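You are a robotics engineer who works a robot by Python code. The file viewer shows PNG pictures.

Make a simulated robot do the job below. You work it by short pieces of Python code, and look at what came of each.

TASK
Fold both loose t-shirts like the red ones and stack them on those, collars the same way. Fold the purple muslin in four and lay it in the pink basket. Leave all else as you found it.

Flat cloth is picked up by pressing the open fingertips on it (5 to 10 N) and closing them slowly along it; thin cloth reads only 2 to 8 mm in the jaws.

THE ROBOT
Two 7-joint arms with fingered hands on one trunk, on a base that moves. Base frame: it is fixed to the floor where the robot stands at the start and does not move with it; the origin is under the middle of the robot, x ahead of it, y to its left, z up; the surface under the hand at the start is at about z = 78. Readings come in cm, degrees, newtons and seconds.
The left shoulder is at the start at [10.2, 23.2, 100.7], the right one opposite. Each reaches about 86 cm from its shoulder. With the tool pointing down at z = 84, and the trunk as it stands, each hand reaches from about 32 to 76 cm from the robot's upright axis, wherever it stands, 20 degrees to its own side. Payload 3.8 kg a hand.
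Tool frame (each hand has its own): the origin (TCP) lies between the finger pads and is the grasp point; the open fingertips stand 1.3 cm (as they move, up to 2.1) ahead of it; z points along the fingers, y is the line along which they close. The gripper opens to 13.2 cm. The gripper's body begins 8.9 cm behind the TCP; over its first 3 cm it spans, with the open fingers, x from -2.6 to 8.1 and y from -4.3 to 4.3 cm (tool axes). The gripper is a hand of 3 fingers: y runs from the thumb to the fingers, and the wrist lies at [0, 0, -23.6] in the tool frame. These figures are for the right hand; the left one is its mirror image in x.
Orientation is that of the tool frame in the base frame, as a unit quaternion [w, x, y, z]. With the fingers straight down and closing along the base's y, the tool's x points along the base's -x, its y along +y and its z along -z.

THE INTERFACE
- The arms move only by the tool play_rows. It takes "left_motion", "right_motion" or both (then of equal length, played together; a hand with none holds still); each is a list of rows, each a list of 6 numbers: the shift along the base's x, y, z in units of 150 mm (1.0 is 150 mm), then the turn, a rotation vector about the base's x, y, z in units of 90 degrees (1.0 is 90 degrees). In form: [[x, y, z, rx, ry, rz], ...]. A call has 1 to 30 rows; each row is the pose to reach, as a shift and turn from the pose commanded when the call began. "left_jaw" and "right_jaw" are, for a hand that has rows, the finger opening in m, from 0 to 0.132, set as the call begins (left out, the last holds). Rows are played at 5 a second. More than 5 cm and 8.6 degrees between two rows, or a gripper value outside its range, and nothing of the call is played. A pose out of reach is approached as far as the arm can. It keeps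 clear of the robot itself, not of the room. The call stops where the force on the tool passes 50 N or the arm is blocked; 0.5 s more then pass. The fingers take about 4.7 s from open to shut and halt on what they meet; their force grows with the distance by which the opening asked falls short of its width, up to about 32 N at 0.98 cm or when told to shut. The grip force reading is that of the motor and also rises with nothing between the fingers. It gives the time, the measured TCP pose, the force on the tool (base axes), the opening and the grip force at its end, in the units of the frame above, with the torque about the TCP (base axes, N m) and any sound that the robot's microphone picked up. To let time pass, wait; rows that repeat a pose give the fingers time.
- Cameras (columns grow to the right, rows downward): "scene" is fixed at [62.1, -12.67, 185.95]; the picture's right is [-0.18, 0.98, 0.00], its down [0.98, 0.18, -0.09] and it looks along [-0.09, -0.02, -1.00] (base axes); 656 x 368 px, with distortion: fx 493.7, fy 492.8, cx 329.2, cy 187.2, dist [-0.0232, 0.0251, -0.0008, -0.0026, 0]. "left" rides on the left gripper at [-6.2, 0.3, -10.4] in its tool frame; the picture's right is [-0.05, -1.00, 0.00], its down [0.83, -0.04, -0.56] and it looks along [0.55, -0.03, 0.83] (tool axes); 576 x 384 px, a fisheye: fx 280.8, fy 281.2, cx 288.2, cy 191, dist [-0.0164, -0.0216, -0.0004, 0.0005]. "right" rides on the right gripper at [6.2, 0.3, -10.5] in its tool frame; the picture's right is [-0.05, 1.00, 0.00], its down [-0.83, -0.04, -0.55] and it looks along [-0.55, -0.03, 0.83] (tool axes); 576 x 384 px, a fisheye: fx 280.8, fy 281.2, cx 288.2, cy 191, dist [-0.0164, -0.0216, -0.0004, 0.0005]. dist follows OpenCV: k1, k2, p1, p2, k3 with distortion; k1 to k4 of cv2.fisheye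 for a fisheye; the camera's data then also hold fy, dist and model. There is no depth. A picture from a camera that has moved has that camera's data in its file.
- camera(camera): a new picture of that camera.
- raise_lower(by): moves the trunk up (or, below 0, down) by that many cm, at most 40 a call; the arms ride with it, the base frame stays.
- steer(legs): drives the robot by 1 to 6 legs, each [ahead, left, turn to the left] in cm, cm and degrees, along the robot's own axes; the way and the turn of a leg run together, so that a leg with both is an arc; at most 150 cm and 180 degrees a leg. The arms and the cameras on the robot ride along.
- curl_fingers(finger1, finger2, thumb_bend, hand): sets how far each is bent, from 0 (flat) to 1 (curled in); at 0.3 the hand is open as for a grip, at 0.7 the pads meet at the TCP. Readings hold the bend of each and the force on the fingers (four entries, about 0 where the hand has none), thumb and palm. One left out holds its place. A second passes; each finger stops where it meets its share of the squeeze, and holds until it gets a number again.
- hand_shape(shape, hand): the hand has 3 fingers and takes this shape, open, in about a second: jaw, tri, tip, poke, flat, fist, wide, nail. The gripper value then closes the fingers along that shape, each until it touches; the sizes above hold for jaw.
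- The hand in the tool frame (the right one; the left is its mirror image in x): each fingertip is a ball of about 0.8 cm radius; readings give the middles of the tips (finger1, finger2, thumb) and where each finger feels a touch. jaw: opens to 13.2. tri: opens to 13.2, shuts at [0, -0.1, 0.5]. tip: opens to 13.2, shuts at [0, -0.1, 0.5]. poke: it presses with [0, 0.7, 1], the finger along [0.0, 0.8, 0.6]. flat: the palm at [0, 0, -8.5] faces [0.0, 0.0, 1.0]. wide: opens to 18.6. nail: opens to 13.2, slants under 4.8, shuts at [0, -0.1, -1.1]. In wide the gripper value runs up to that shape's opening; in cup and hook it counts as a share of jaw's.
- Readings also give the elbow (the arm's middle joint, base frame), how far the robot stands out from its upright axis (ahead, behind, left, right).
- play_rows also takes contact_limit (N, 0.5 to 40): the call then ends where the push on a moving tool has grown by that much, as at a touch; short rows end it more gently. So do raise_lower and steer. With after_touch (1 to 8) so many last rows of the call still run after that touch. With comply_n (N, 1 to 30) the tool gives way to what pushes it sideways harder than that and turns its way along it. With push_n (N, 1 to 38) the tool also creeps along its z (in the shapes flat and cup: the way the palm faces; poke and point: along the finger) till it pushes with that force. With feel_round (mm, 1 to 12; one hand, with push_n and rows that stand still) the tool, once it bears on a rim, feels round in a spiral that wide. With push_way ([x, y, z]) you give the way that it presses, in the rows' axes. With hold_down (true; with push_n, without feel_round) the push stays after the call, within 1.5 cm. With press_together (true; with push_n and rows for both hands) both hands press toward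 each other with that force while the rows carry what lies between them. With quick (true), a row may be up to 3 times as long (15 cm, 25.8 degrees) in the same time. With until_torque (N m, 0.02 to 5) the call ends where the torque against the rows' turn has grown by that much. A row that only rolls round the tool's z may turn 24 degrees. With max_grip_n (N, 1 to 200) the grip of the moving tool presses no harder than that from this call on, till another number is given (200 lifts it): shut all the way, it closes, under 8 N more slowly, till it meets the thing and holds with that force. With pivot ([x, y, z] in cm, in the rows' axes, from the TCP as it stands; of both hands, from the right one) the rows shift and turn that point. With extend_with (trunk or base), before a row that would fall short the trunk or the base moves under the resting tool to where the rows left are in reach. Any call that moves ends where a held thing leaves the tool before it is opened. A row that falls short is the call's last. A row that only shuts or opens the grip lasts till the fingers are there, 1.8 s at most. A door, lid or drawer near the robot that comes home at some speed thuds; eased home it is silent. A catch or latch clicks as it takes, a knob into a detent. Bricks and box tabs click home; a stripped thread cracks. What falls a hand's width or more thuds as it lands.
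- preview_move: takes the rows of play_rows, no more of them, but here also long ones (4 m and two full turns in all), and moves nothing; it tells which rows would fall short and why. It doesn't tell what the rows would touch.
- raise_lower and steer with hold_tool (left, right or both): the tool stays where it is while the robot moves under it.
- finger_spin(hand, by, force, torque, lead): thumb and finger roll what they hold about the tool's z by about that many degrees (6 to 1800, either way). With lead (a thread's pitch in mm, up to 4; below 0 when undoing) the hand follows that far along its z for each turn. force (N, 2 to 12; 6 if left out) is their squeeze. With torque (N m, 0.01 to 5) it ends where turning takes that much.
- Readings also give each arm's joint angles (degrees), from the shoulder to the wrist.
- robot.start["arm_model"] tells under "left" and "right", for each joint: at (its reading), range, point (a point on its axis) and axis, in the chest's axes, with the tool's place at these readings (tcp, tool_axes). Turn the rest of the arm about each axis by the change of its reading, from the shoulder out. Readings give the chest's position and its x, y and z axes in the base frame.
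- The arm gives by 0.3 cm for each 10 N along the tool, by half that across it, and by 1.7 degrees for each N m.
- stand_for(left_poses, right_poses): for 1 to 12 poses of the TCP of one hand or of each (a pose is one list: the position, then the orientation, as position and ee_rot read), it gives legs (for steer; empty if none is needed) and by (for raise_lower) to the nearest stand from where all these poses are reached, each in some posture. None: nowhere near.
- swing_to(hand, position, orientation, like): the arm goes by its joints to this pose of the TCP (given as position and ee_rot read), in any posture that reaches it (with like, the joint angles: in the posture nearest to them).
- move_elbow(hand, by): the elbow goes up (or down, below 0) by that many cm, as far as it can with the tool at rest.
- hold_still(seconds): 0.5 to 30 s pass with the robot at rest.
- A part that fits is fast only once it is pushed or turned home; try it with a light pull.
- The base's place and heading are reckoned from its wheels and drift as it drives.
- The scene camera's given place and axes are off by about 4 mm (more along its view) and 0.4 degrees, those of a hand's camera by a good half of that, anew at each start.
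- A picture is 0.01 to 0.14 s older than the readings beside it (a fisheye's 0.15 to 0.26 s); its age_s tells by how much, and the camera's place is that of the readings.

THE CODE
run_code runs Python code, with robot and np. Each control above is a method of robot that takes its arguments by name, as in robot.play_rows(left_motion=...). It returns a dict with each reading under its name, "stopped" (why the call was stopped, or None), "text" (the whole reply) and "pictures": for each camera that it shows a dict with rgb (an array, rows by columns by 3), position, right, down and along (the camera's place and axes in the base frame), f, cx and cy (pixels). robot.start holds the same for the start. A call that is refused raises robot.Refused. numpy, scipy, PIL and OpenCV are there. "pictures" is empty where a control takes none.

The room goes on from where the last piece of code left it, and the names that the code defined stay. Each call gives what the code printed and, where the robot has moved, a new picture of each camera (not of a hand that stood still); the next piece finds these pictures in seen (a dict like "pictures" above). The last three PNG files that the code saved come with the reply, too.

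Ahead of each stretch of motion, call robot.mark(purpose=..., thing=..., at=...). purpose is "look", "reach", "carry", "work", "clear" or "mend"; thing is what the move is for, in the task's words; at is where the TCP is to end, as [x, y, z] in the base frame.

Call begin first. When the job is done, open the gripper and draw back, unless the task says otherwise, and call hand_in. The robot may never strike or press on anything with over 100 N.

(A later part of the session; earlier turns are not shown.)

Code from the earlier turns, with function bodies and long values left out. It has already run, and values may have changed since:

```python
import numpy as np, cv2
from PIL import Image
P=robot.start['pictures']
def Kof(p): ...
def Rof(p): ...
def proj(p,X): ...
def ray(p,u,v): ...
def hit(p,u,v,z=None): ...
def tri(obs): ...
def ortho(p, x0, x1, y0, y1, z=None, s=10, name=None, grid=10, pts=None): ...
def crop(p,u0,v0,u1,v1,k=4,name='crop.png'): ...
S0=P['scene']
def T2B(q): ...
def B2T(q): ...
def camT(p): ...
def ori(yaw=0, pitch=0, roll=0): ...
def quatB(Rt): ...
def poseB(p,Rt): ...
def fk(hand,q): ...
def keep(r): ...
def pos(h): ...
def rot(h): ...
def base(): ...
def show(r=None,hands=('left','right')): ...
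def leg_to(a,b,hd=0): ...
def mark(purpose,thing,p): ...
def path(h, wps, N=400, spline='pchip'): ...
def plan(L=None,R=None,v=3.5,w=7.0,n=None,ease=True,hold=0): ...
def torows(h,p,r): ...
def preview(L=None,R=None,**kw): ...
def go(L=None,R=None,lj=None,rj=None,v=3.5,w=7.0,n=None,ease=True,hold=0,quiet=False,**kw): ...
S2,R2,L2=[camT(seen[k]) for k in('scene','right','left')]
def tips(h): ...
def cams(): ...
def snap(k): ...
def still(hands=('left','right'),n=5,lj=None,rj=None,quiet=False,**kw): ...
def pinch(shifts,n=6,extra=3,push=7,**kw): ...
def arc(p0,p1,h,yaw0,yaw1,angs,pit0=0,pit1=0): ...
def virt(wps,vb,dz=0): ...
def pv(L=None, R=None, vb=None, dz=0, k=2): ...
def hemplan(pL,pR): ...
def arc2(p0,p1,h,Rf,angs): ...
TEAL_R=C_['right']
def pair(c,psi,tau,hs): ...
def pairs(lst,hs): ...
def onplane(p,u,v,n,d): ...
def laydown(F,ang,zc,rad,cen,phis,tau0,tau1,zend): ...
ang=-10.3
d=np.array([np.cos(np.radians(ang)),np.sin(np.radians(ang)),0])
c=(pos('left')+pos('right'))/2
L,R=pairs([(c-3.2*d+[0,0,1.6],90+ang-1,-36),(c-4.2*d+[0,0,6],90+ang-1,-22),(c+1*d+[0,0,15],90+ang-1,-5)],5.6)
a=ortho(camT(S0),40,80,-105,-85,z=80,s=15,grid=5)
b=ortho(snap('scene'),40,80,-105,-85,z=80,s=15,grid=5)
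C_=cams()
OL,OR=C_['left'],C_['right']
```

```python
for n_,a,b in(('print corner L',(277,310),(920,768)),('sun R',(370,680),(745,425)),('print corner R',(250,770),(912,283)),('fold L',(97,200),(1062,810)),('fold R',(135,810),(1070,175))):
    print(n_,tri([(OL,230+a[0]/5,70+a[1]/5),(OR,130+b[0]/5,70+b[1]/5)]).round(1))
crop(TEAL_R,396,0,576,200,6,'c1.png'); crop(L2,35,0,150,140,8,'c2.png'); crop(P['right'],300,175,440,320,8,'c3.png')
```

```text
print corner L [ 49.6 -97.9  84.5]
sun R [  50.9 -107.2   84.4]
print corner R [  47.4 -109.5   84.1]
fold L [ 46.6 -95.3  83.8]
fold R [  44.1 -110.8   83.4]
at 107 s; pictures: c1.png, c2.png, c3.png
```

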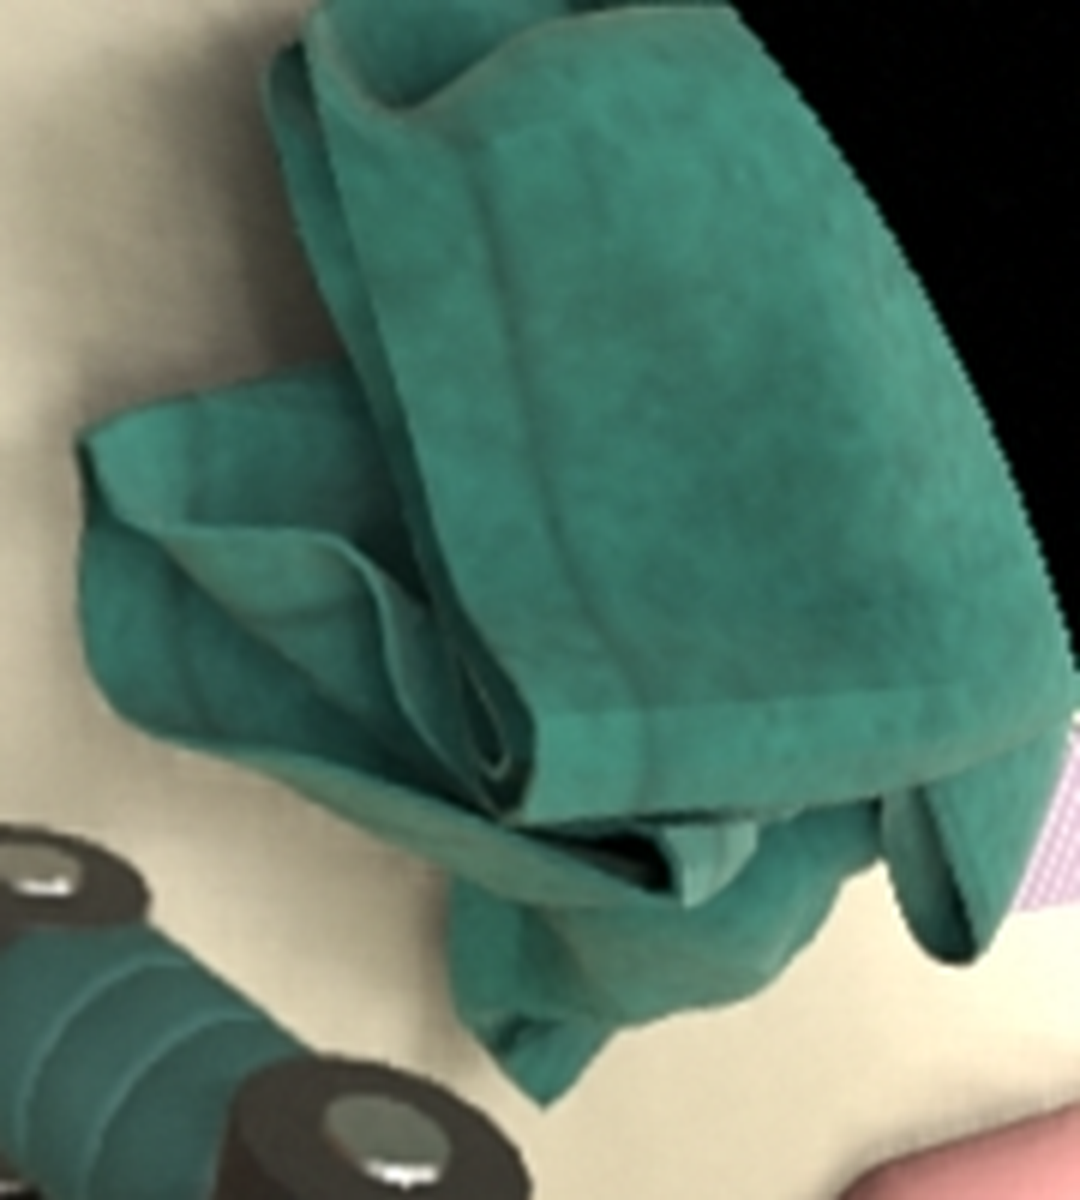

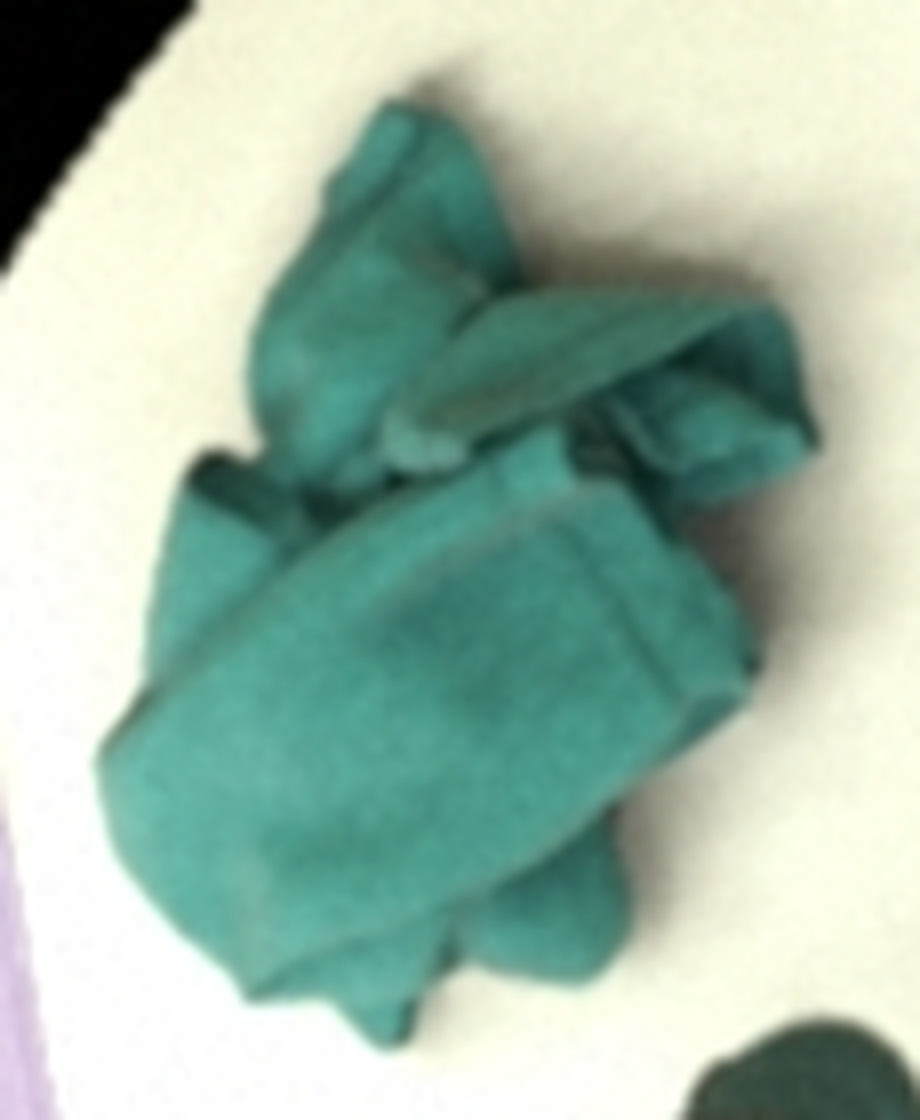

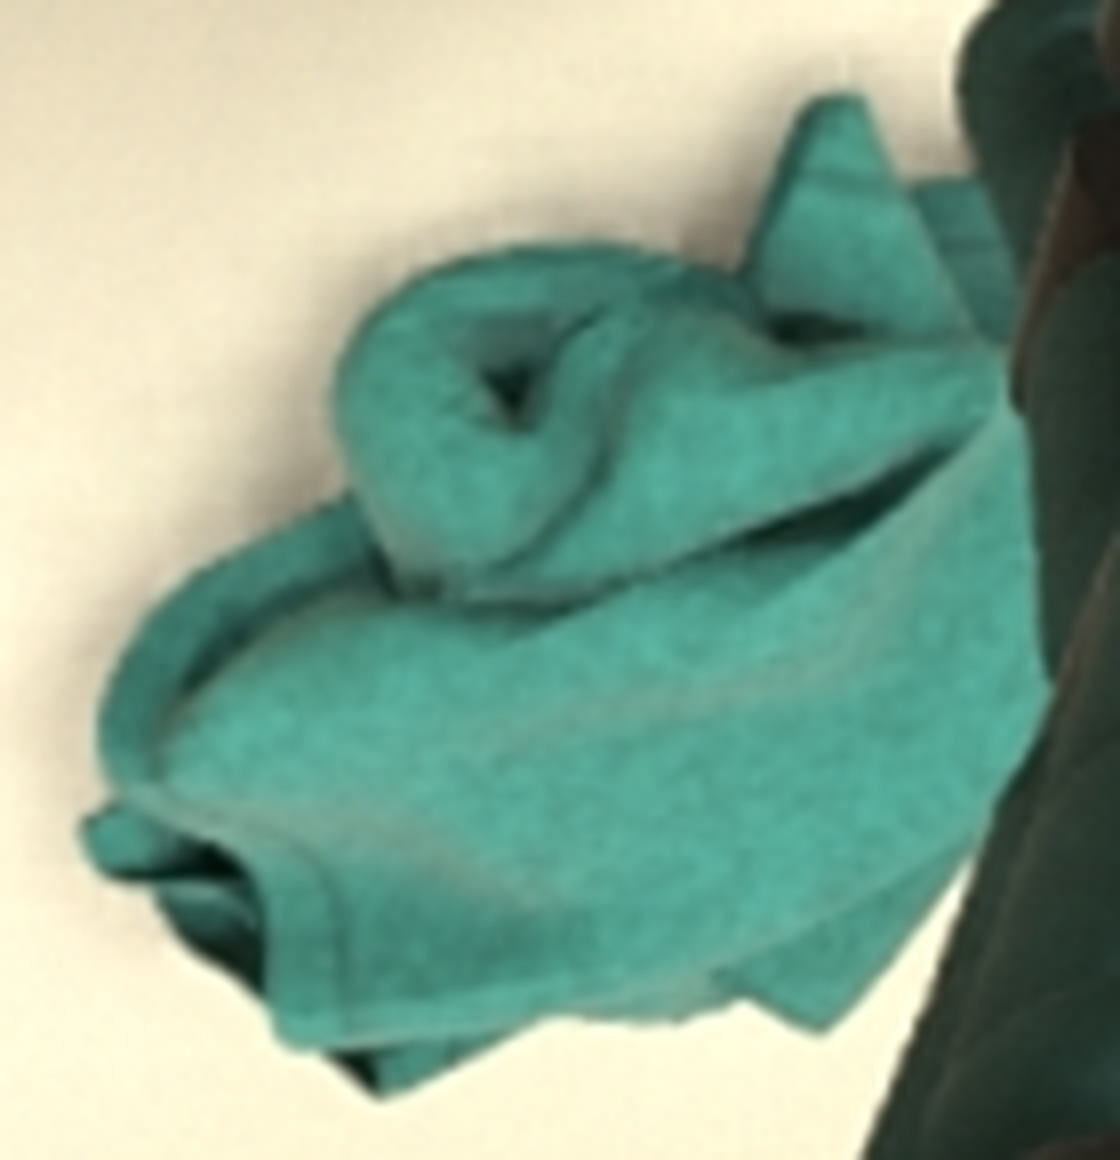

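```python
mark('reach','teal t-shirt',[61,-33,82])
r=keep(robot.steer(legs=[leg_to(15,-36,0)])); show()
```

```text
t 113.6 stopped: None base [ 14.7 -35.6   0.5] chest [ 24.1 -31.  113.9]
  left [ 58.1  -25.04  99.12] z-axis [ 0.08 -0.01 -1.  ] y-axis [-1.    0.03 -0.08] F [ 0.3 -0.3  0.3] open 2.73 grip 0.2 q [98.5, 55.2, -57.3, 115.3, -87.3, 100.3, 79.9] elb [ 49.   4. 117.]
  right [ 59.14 -44.11  99.11] z-axis [ 0.08 -0.   -1.  ] y-axis [-1.    0.03 -0.08] F [-0.4  0.1 -0.1] open 2.94 grip 0.0 q [100.9, 52.1, -59.8, 111.6, 92.4, -99.7, -96.6] elb [ 51. -73. 117.]
at 114 s; pictures: scene, right, left
```

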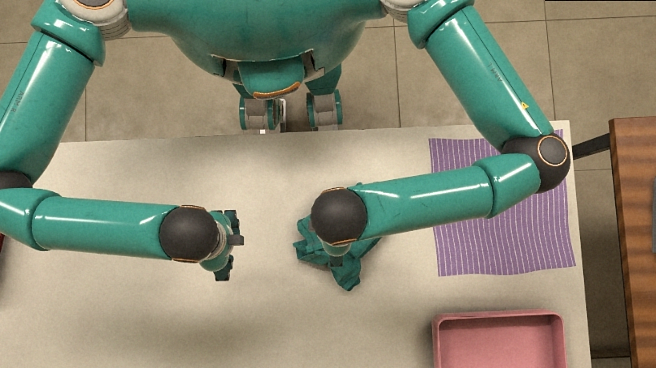

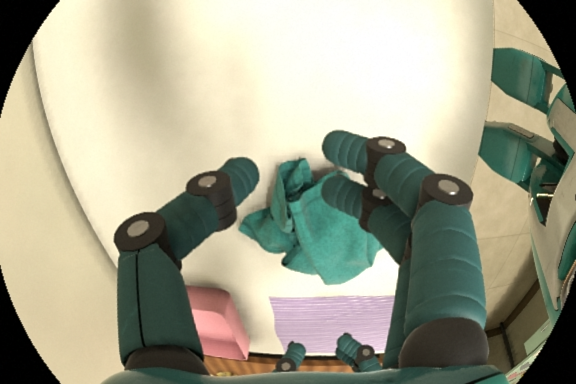

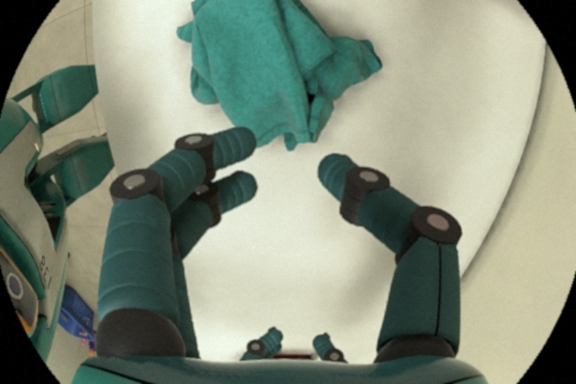

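```python
C_=cams(); TL,TR,TS=C_['left'],C_['right'],C_['scene']
crop(TR,235,150,355,270,9,'c1.png'); crop(TL,230,30,390,160,8,'c2.png')
ortho(TR,40,80,-45,-5,z=78,s=20,name='o_right.png',grid=5)
print(TR['position'],TEAL_R['position'])
```

```text
[ 57.82186756 -50.26482002 109.49      ] [ 54.13578804 -43.52809843  94.1       ]
at 114 s; pictures: c1.png, c2.png, o_right.png
```

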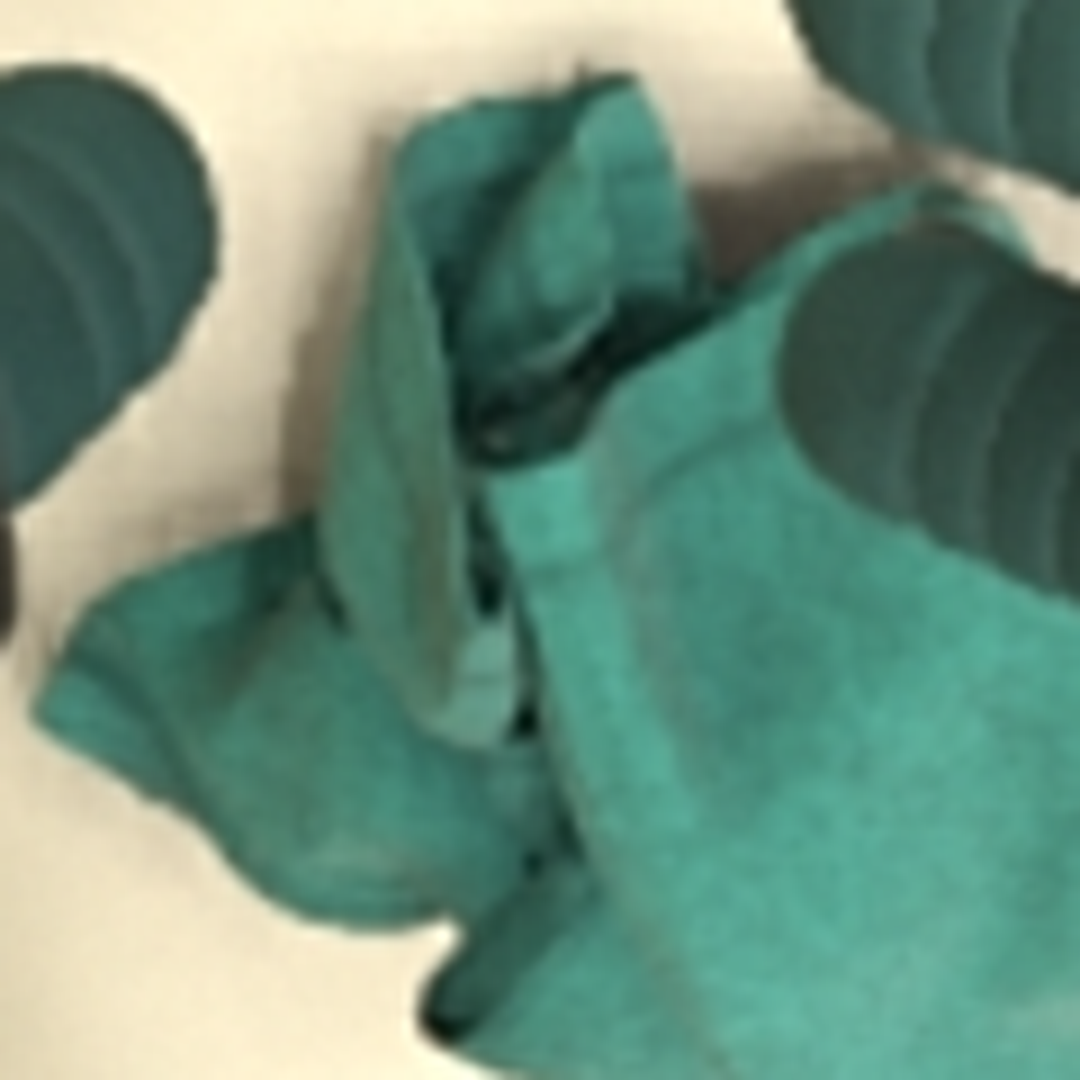

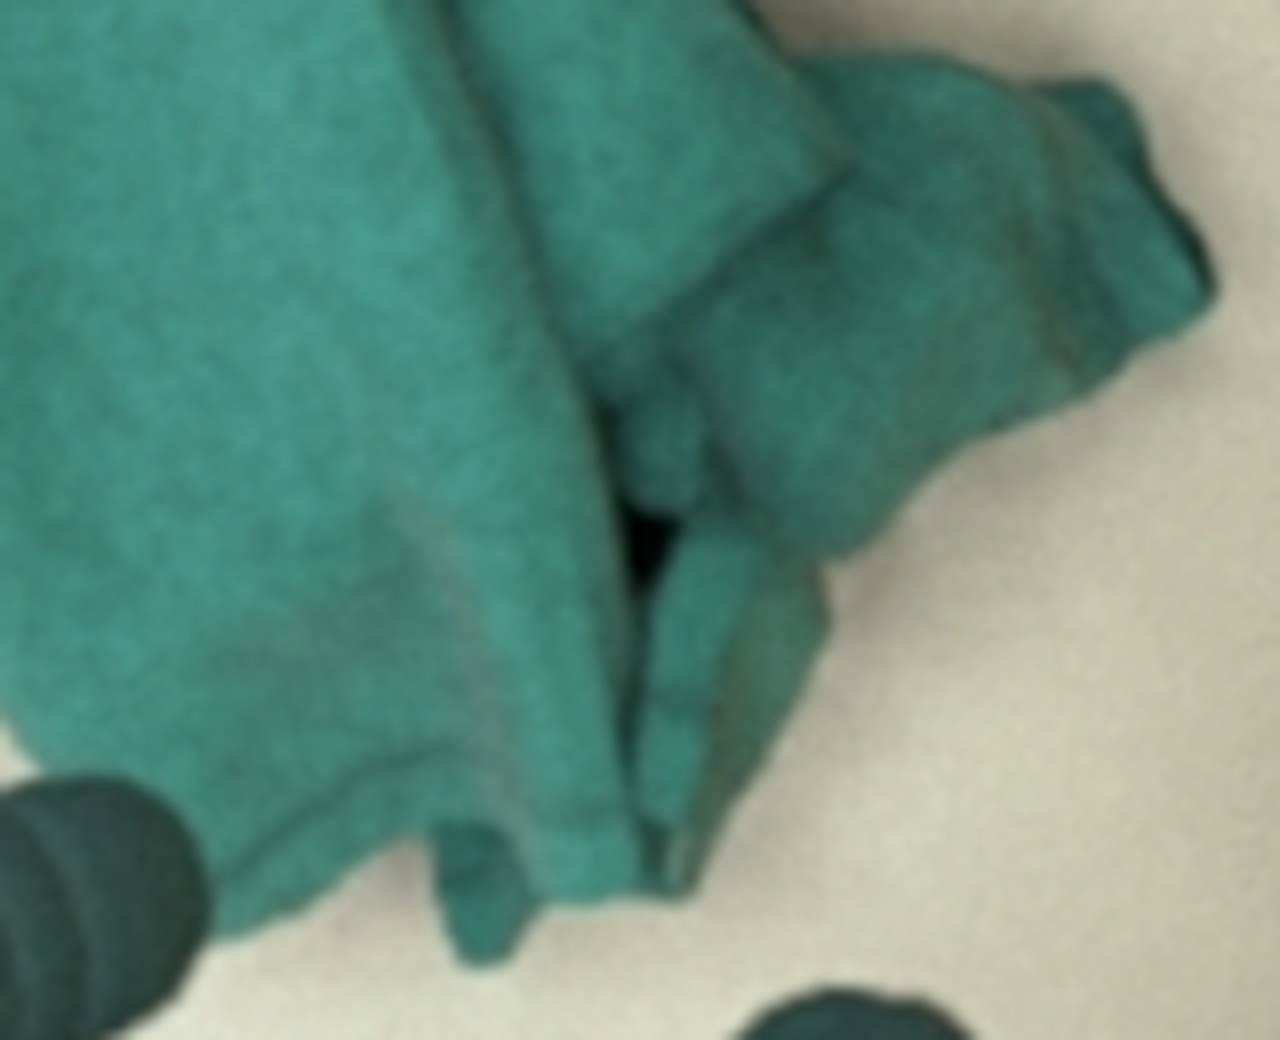

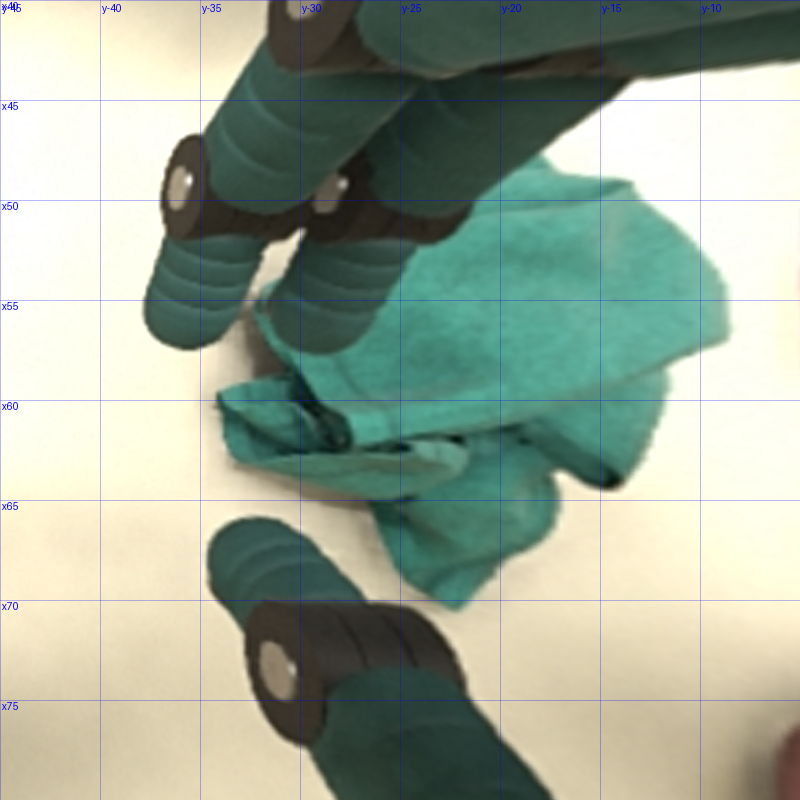

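```python
print(tri([(TR,235+625/9,150+80/9),(TL,230+485/8,30+960/8)]).round(1), tri([(TEAL_R,396+82/6,440/6),(camT(S0),280+118/9,170+668/9)]).round(1))
print('top fold',tri([(TR,235+490/9,150+475/9),(TL,230+640/8,30+895/8)]).round(1))
mark('reach','teal t-shirt',[60.3,-32.8,79.6])
Rw=[([60.2,-38,89],ori(90,0,10)),([60.3,-34.5,83.5],ori(90,0,14))]
Lw=[([56,-20,99],ori(70,5,0)),([54,-16,99],ori(55,5,0))]
x=pv(Lw,Rw)
go(Lw,Rw,rj=3.2,lj=4.5)
ortho(snap('right'),48,72,-44,-20,z=78.5,s=35,name='o_right.png',grid=5,pts=tips('right'))
```

```text
[ 60.1 -34.   77.9] [ 60.1 -34.   78.1]
top fold [ 61.7 -30.7  82.8]
None | every row is in reach
t 115.6 stopped: None base [ 14.8 -35.6   0.4] chest [ 24.1 -31.  113.9]
  left [ 53.96 -15.98  99.01] z-axis [ 0.09 -0.   -1.  ] y-axis [-0.82  0.57 -0.08] F [ 0.5 -0.2 -0.1] open 4.44 grip 0.0 q [89.7, 73.2, -50.0, 128.8, -83.1, 98.3, 41.7] elb [ 43.  12. 117.]
  right [ 60.33 -34.47  83.47] z-axis [-0.    0.24 -0.97] y-axis [-1.  0.  0.] F [-0.3  0.2  0.2] open 3.29 grip 0.1 q [85.0, 38.6, -65.2, 99.9, 78.3, -79.2, -103.1] elb [ 51. -69. 106.]
at 116 s; pictures: scene, right, left, o_right.png
```

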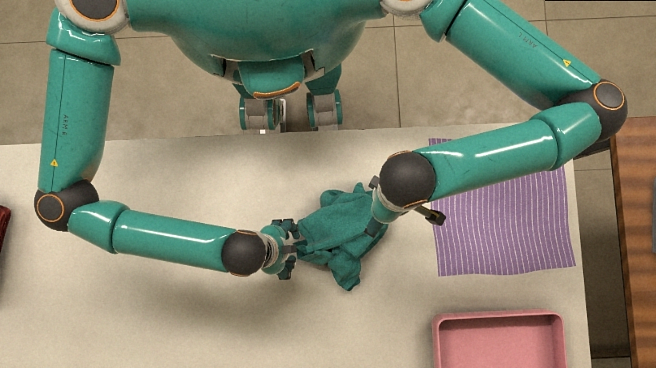

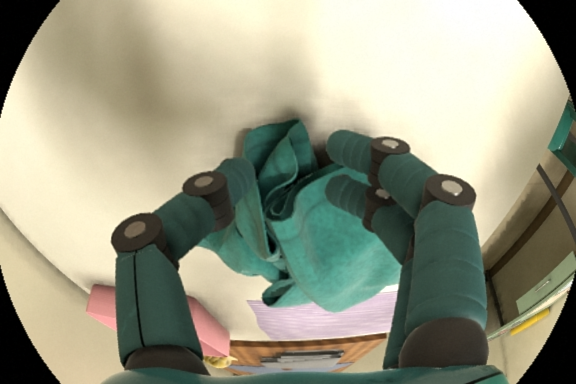

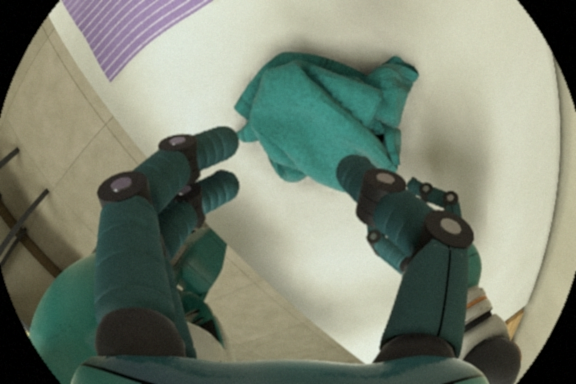

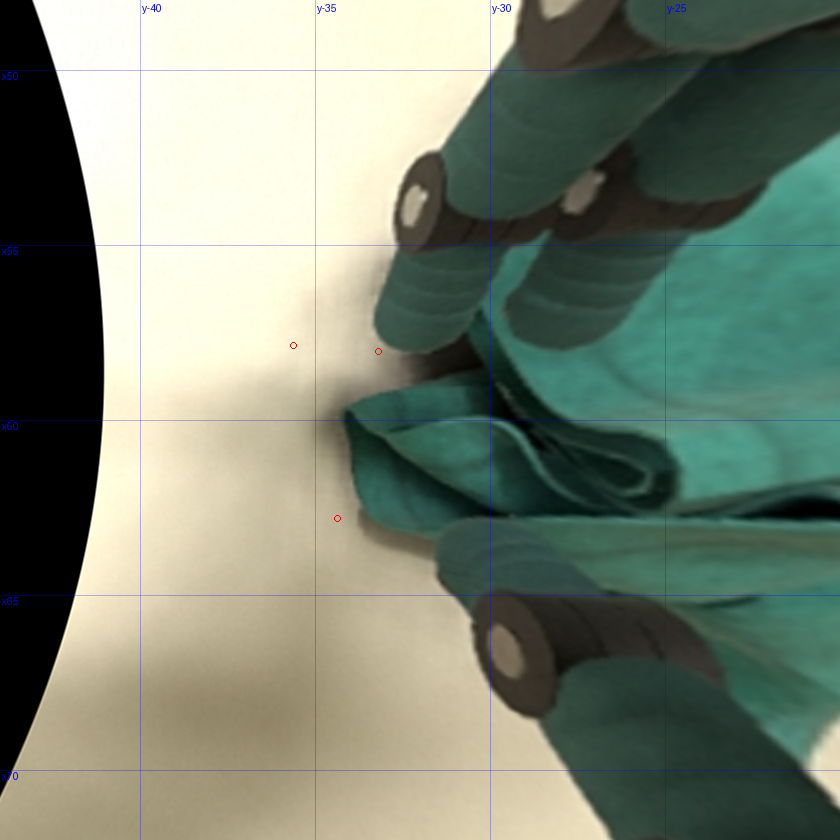

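```python
go(R=[([59.9,-33.3,81.5],ori(90,0,12)),([59.9,-32.4,80.1],ori(90,0,10))],v=1.5,quiet=True)
still(hands=('right',),n=6,push_n=6,push_way=[0,0,-1])
r=pinch({'right':[0,0,0]},n=5,extra=3,push=6,push_way=[0,0,-1])
crop(snap('right'),190,70,410,290,5,'c1.png')
```

```text
t 118.4 stopped: None base [ 14.8 -35.6   0.5] chest [ 24.1 -31.1 113.9]
  right [ 59.88 -32.44  79.5 ] z-axis [-0.    0.18 -0.98] y-axis [-1.   -0.01  0.  ] F [-0.7 -0.8  6.5] open 3.29 grip 0.0 q [84.6, 32.3, -69.2, 94.4, 74.2, -78.9, -102.2] elb [ 51. -65. 104.]
t 122.8 stopped: None base [ 14.8 -35.6   0.5] chest [ 24.1 -31.1 113.8]
  right [ 59.84 -32.39  79.53] z-axis [-0.    0.18 -0.98] y-axis [-1.   -0.01  0.  ] F [-0.7 -0.5  4.4] open 0.0 grip 31.6 q [84.7, 32.2, -69.3, 94.6, 73.9, -79.0, -101.9] elb [ 51. -65. 104.]
right [[1.24, 0.44, 0.51], [-1.23, 0.07, 0.55], [0.03, -0.64, 0.45]] [3.9, 0.0, 0.0, 0.0, 0.1, 0.1]
at 123 s; pictures: scene, right, c1.png
```

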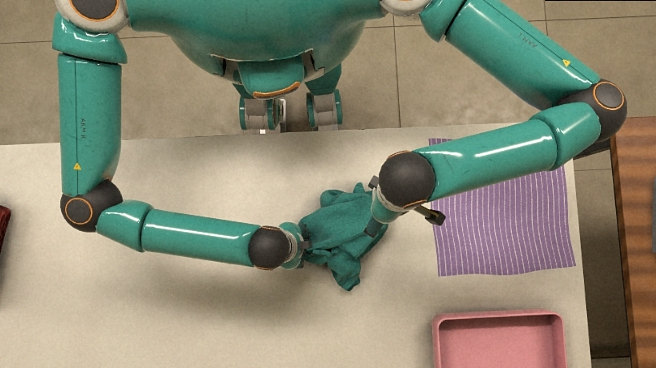

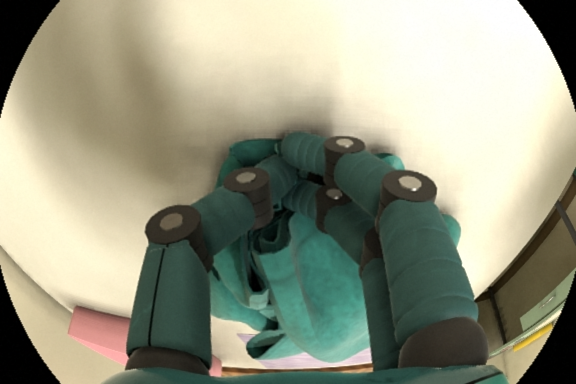

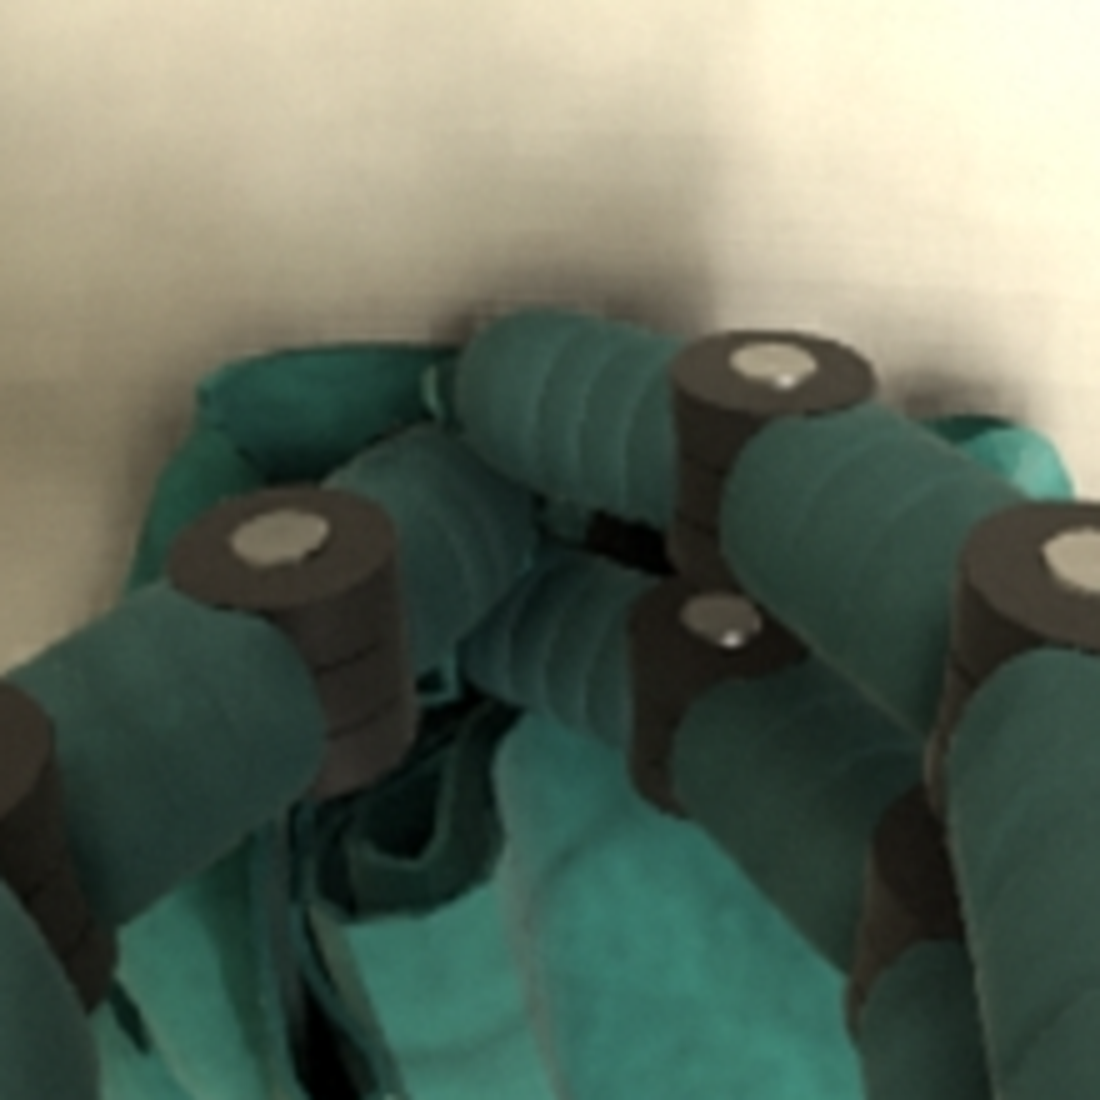

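```python
mark('work','teal t-shirt',[60,-50,100])
go(R=[([60,-35,83],ori(90,0,14)),([60,-42,91],ori(90,0,24)),([60,-48,98],ori(90,0,30))],v=2.5)
crop(snap('scene'),200,150,420,330,5,'c1.png'); crop(snap('right'),150,70,450,360,4,'c2.png'); crop(snap('left'),200,0,520,300,4,'c3.png')
```

```text
t 125.9 stopped: None base [ 14.8 -35.6   0.5] chest [ 24.1 -31.1 113.9]
  right [ 60.   -48.06  97.79] z-axis [ 0.    0.49 -0.87] y-axis [-1.    0.01  0.  ] F [-0.1  0.2 -0.4] open 0.0 grip 14.1 q [77.3, 69.4, -43.3, 112.9, 104.6, -77.0, -120.1] elb [ 43. -83. 112.]
at 127 s; pictures: scene, right, c1.png, c2.png, c3.png
```

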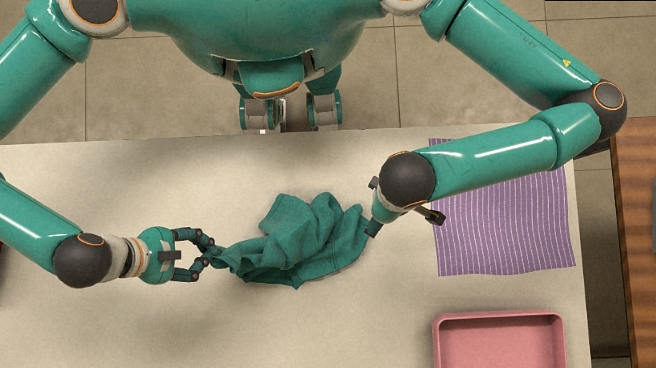

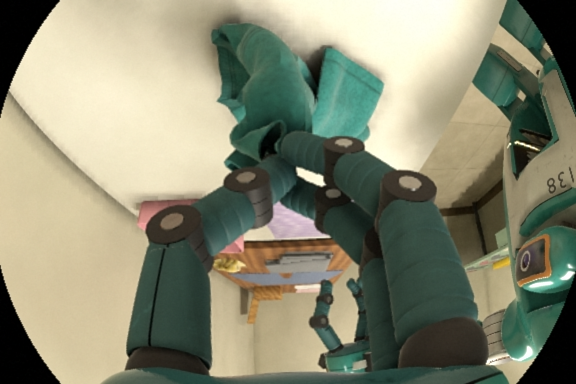

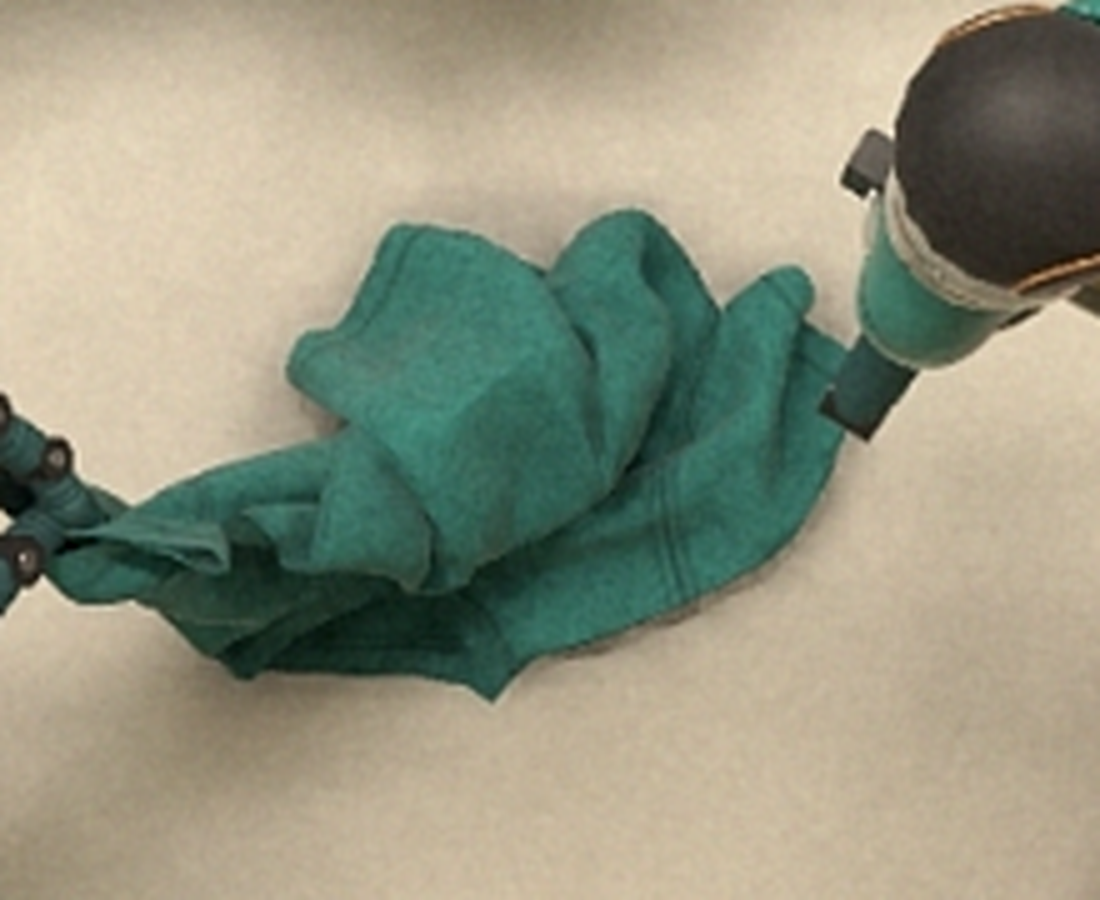

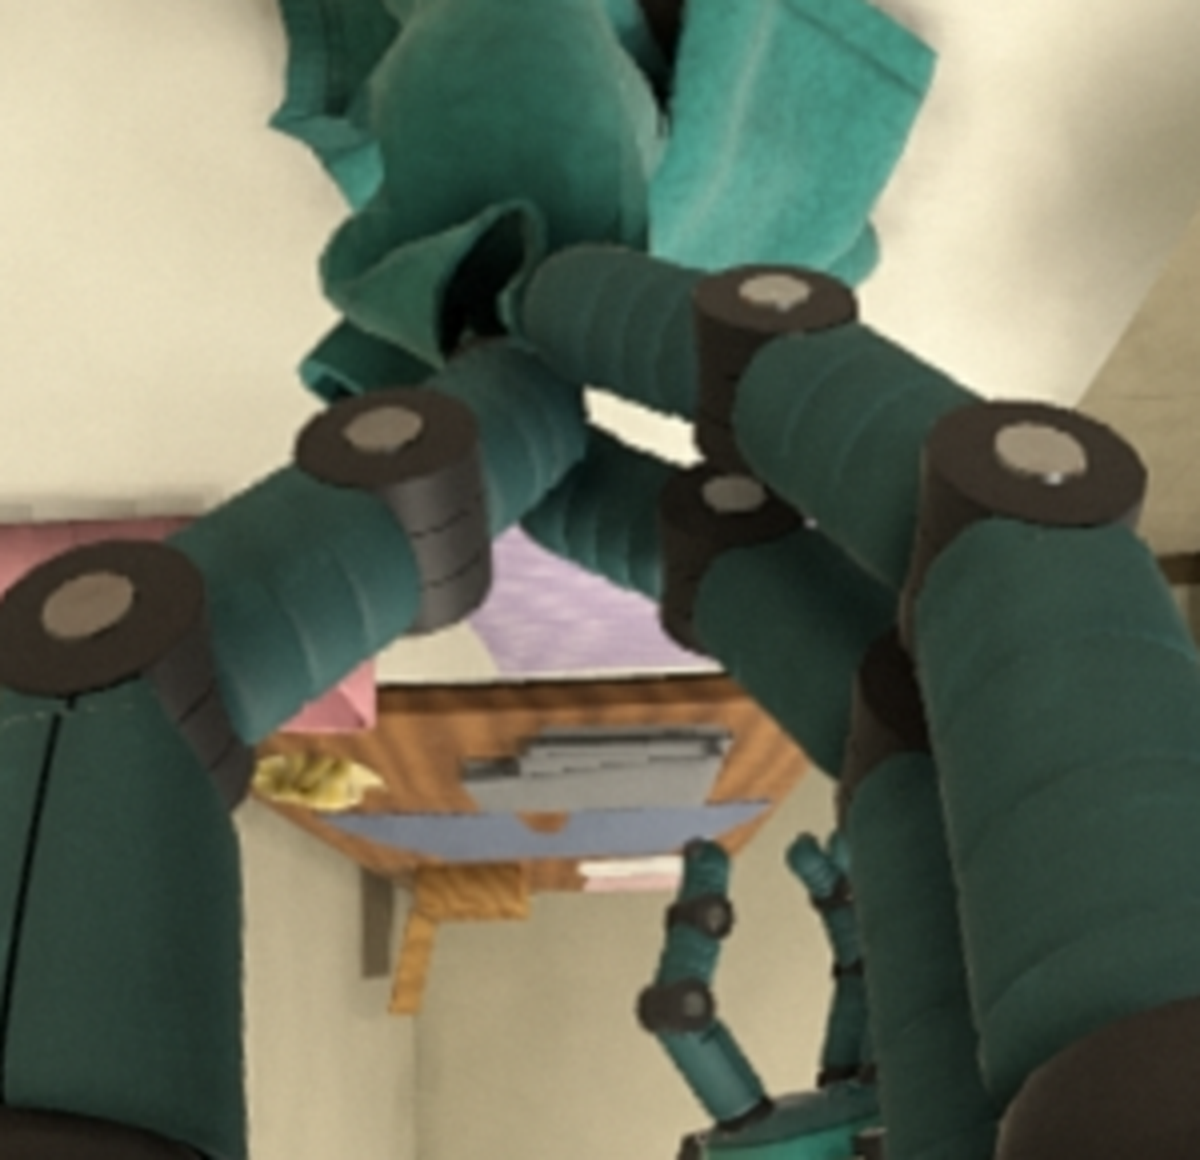

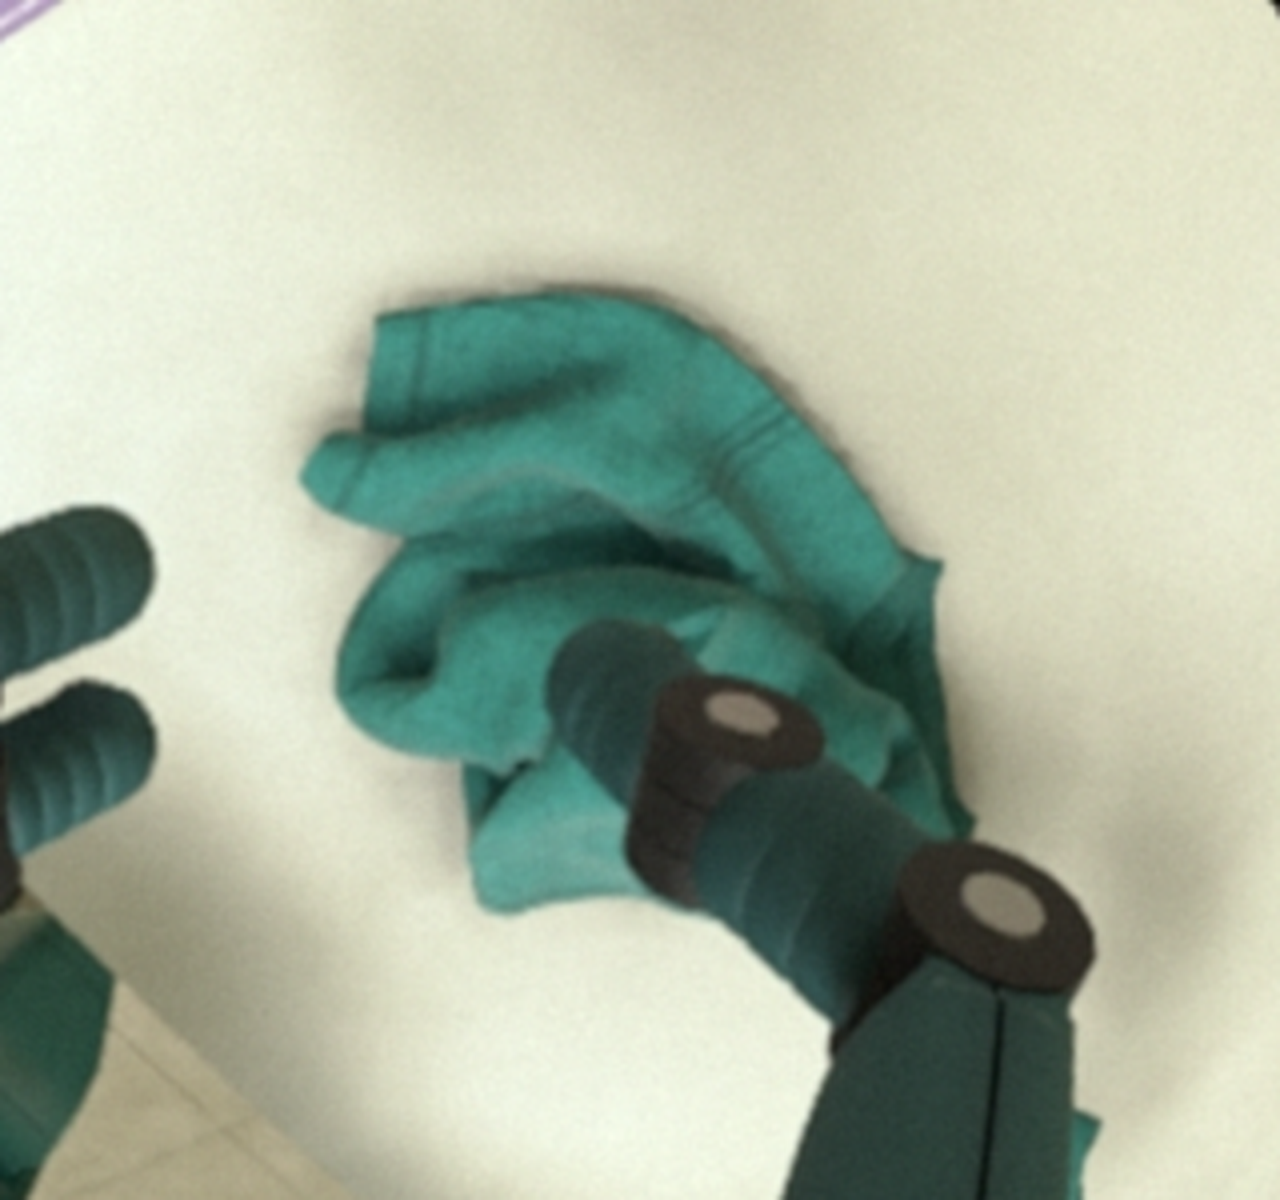

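```python
C_=cams()
for n_,(u,v) in dict(neckL=(299,290),neckR=(249,285),shL=(338,269)).items(): print(n_,hit(C_['scene'],u,v,78.3).round(1))
mark('work','teal t-shirt',[55,-64,80.5])
Rw=[([58,-57,91],ori(90,0,30)),([56,-62.5,84],ori(90,0,25)),([55.5,-63.5,80.6],ori(90,0,20))]
Lw=[([57,-17,96],ori(65,3,0)),([60,-18,93],ori(75,2,0)),([62,-19,91],ori(85,0,0))]
x=pv(Lw,Rw)
go(Lw,Rw,v=2.5)
ortho(snap('scene'),40,85,-75,-5,z=78.5,s=18,name='o_scene.png',grid=5)
```

```text
neckL [ 70.1 -33.2  78.3]
neckR [ 68.5 -43.9  78.3]
shL [ 66.  -24.6  78.3]
None | every row is in reach
t 130.4 stopped: None base [ 14.8 -35.6   0.5] chest [ 24.1 -31.  113.8]
  left [ 61.97 -19.02  90.98] z-axis [-0.  0. -1.] y-axis [-1.    0.09  0.  ] F [ 0.3 -0.5  0.1] open 4.44 grip 0.1 q [87.2, 58.8, -58.6, 106.9, -93.1, 96.0, 60.8] elb [ 47.   7. 112.]
  right [ 55.48 -63.46  80.58] z-axis [ 0.    0.35 -0.94] y-axis [-1.   -0.01 -0.01] F [-0.4 -0.  -0.1] open 0.0 grip 14.7 q [49.1, 83.8, -45.1, 114.5, 95.3, -63.3, -142.4] elb [ 33. -89. 110.]
at 131 s; pictures: scene, right, left, o_scene.png
```

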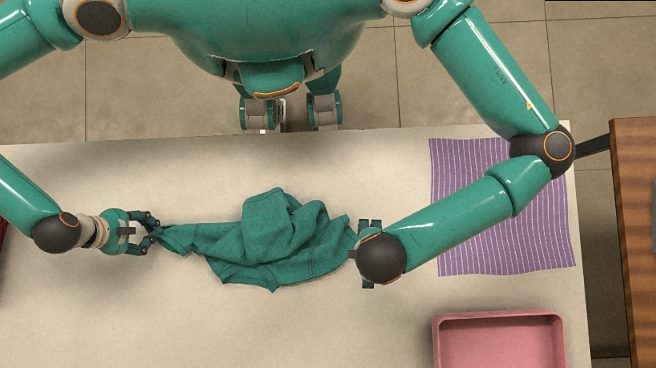

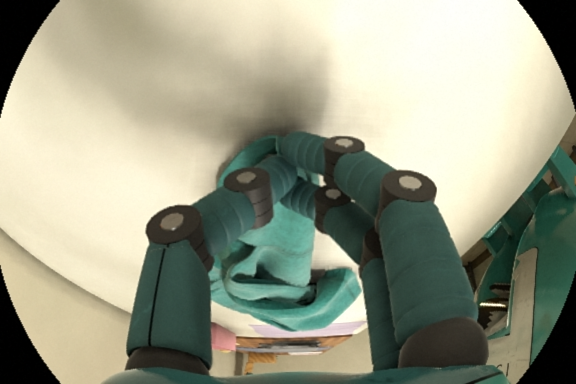

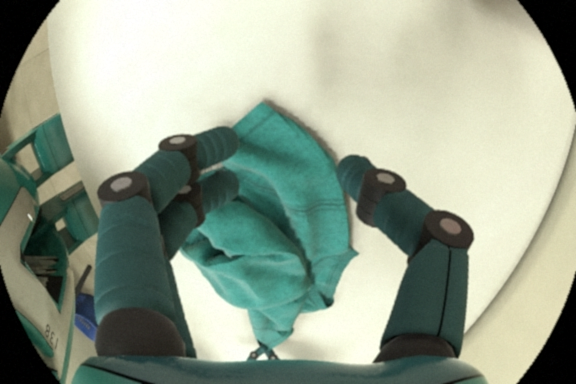

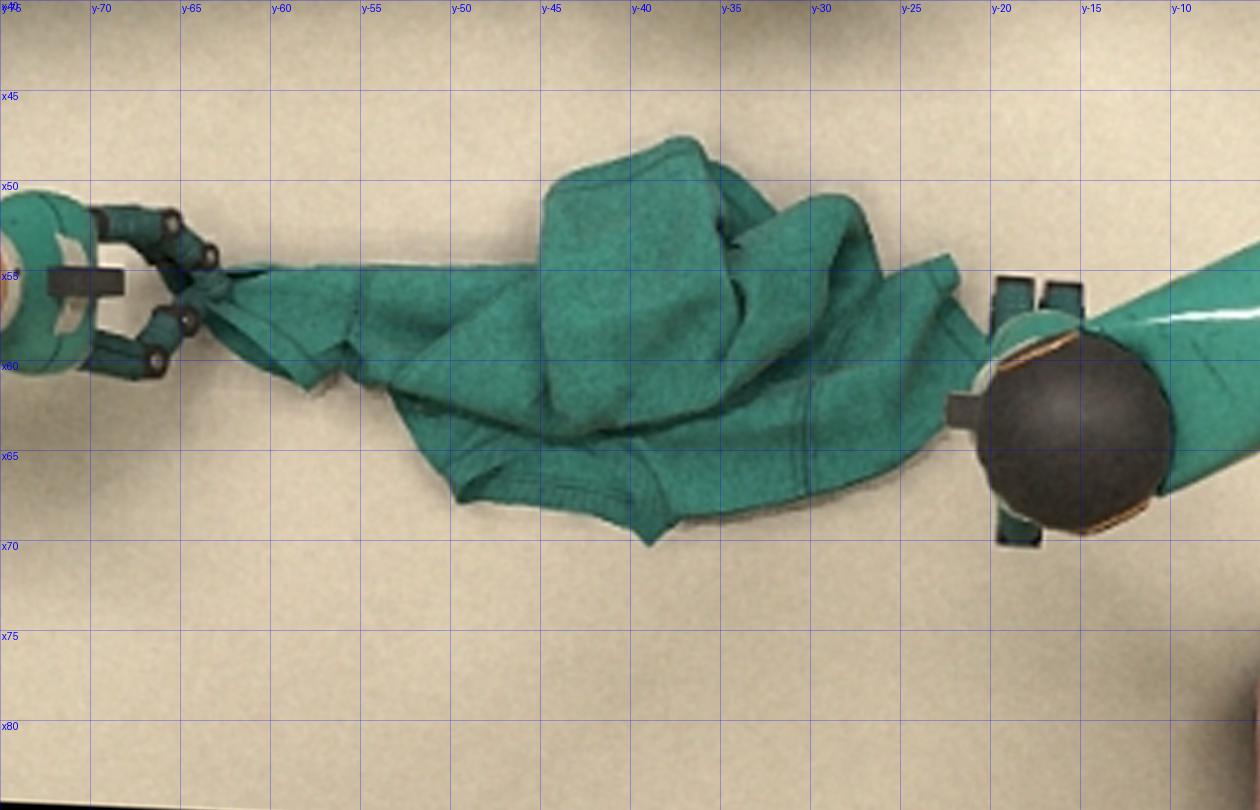

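```python
C_=cams()
ims=[snap('scene')['rgb'].astype(float) for _ in range(4)]
sc=dict(C_['scene']); sc['rgb']=np.clip((np.mean(ims,0)/255)**0.8*255*1.15,0,255).astype(np.uint8)
crop(sc,145,175,305,305,9,'c1.png'); crop(C_['left'],170,180,380,365,6,'c2.png'); crop(C_['right'],190,110,380,340,5,'c3.png')
```

```text
at 131 s; pictures: c1.png, c2.png, c3.png
```

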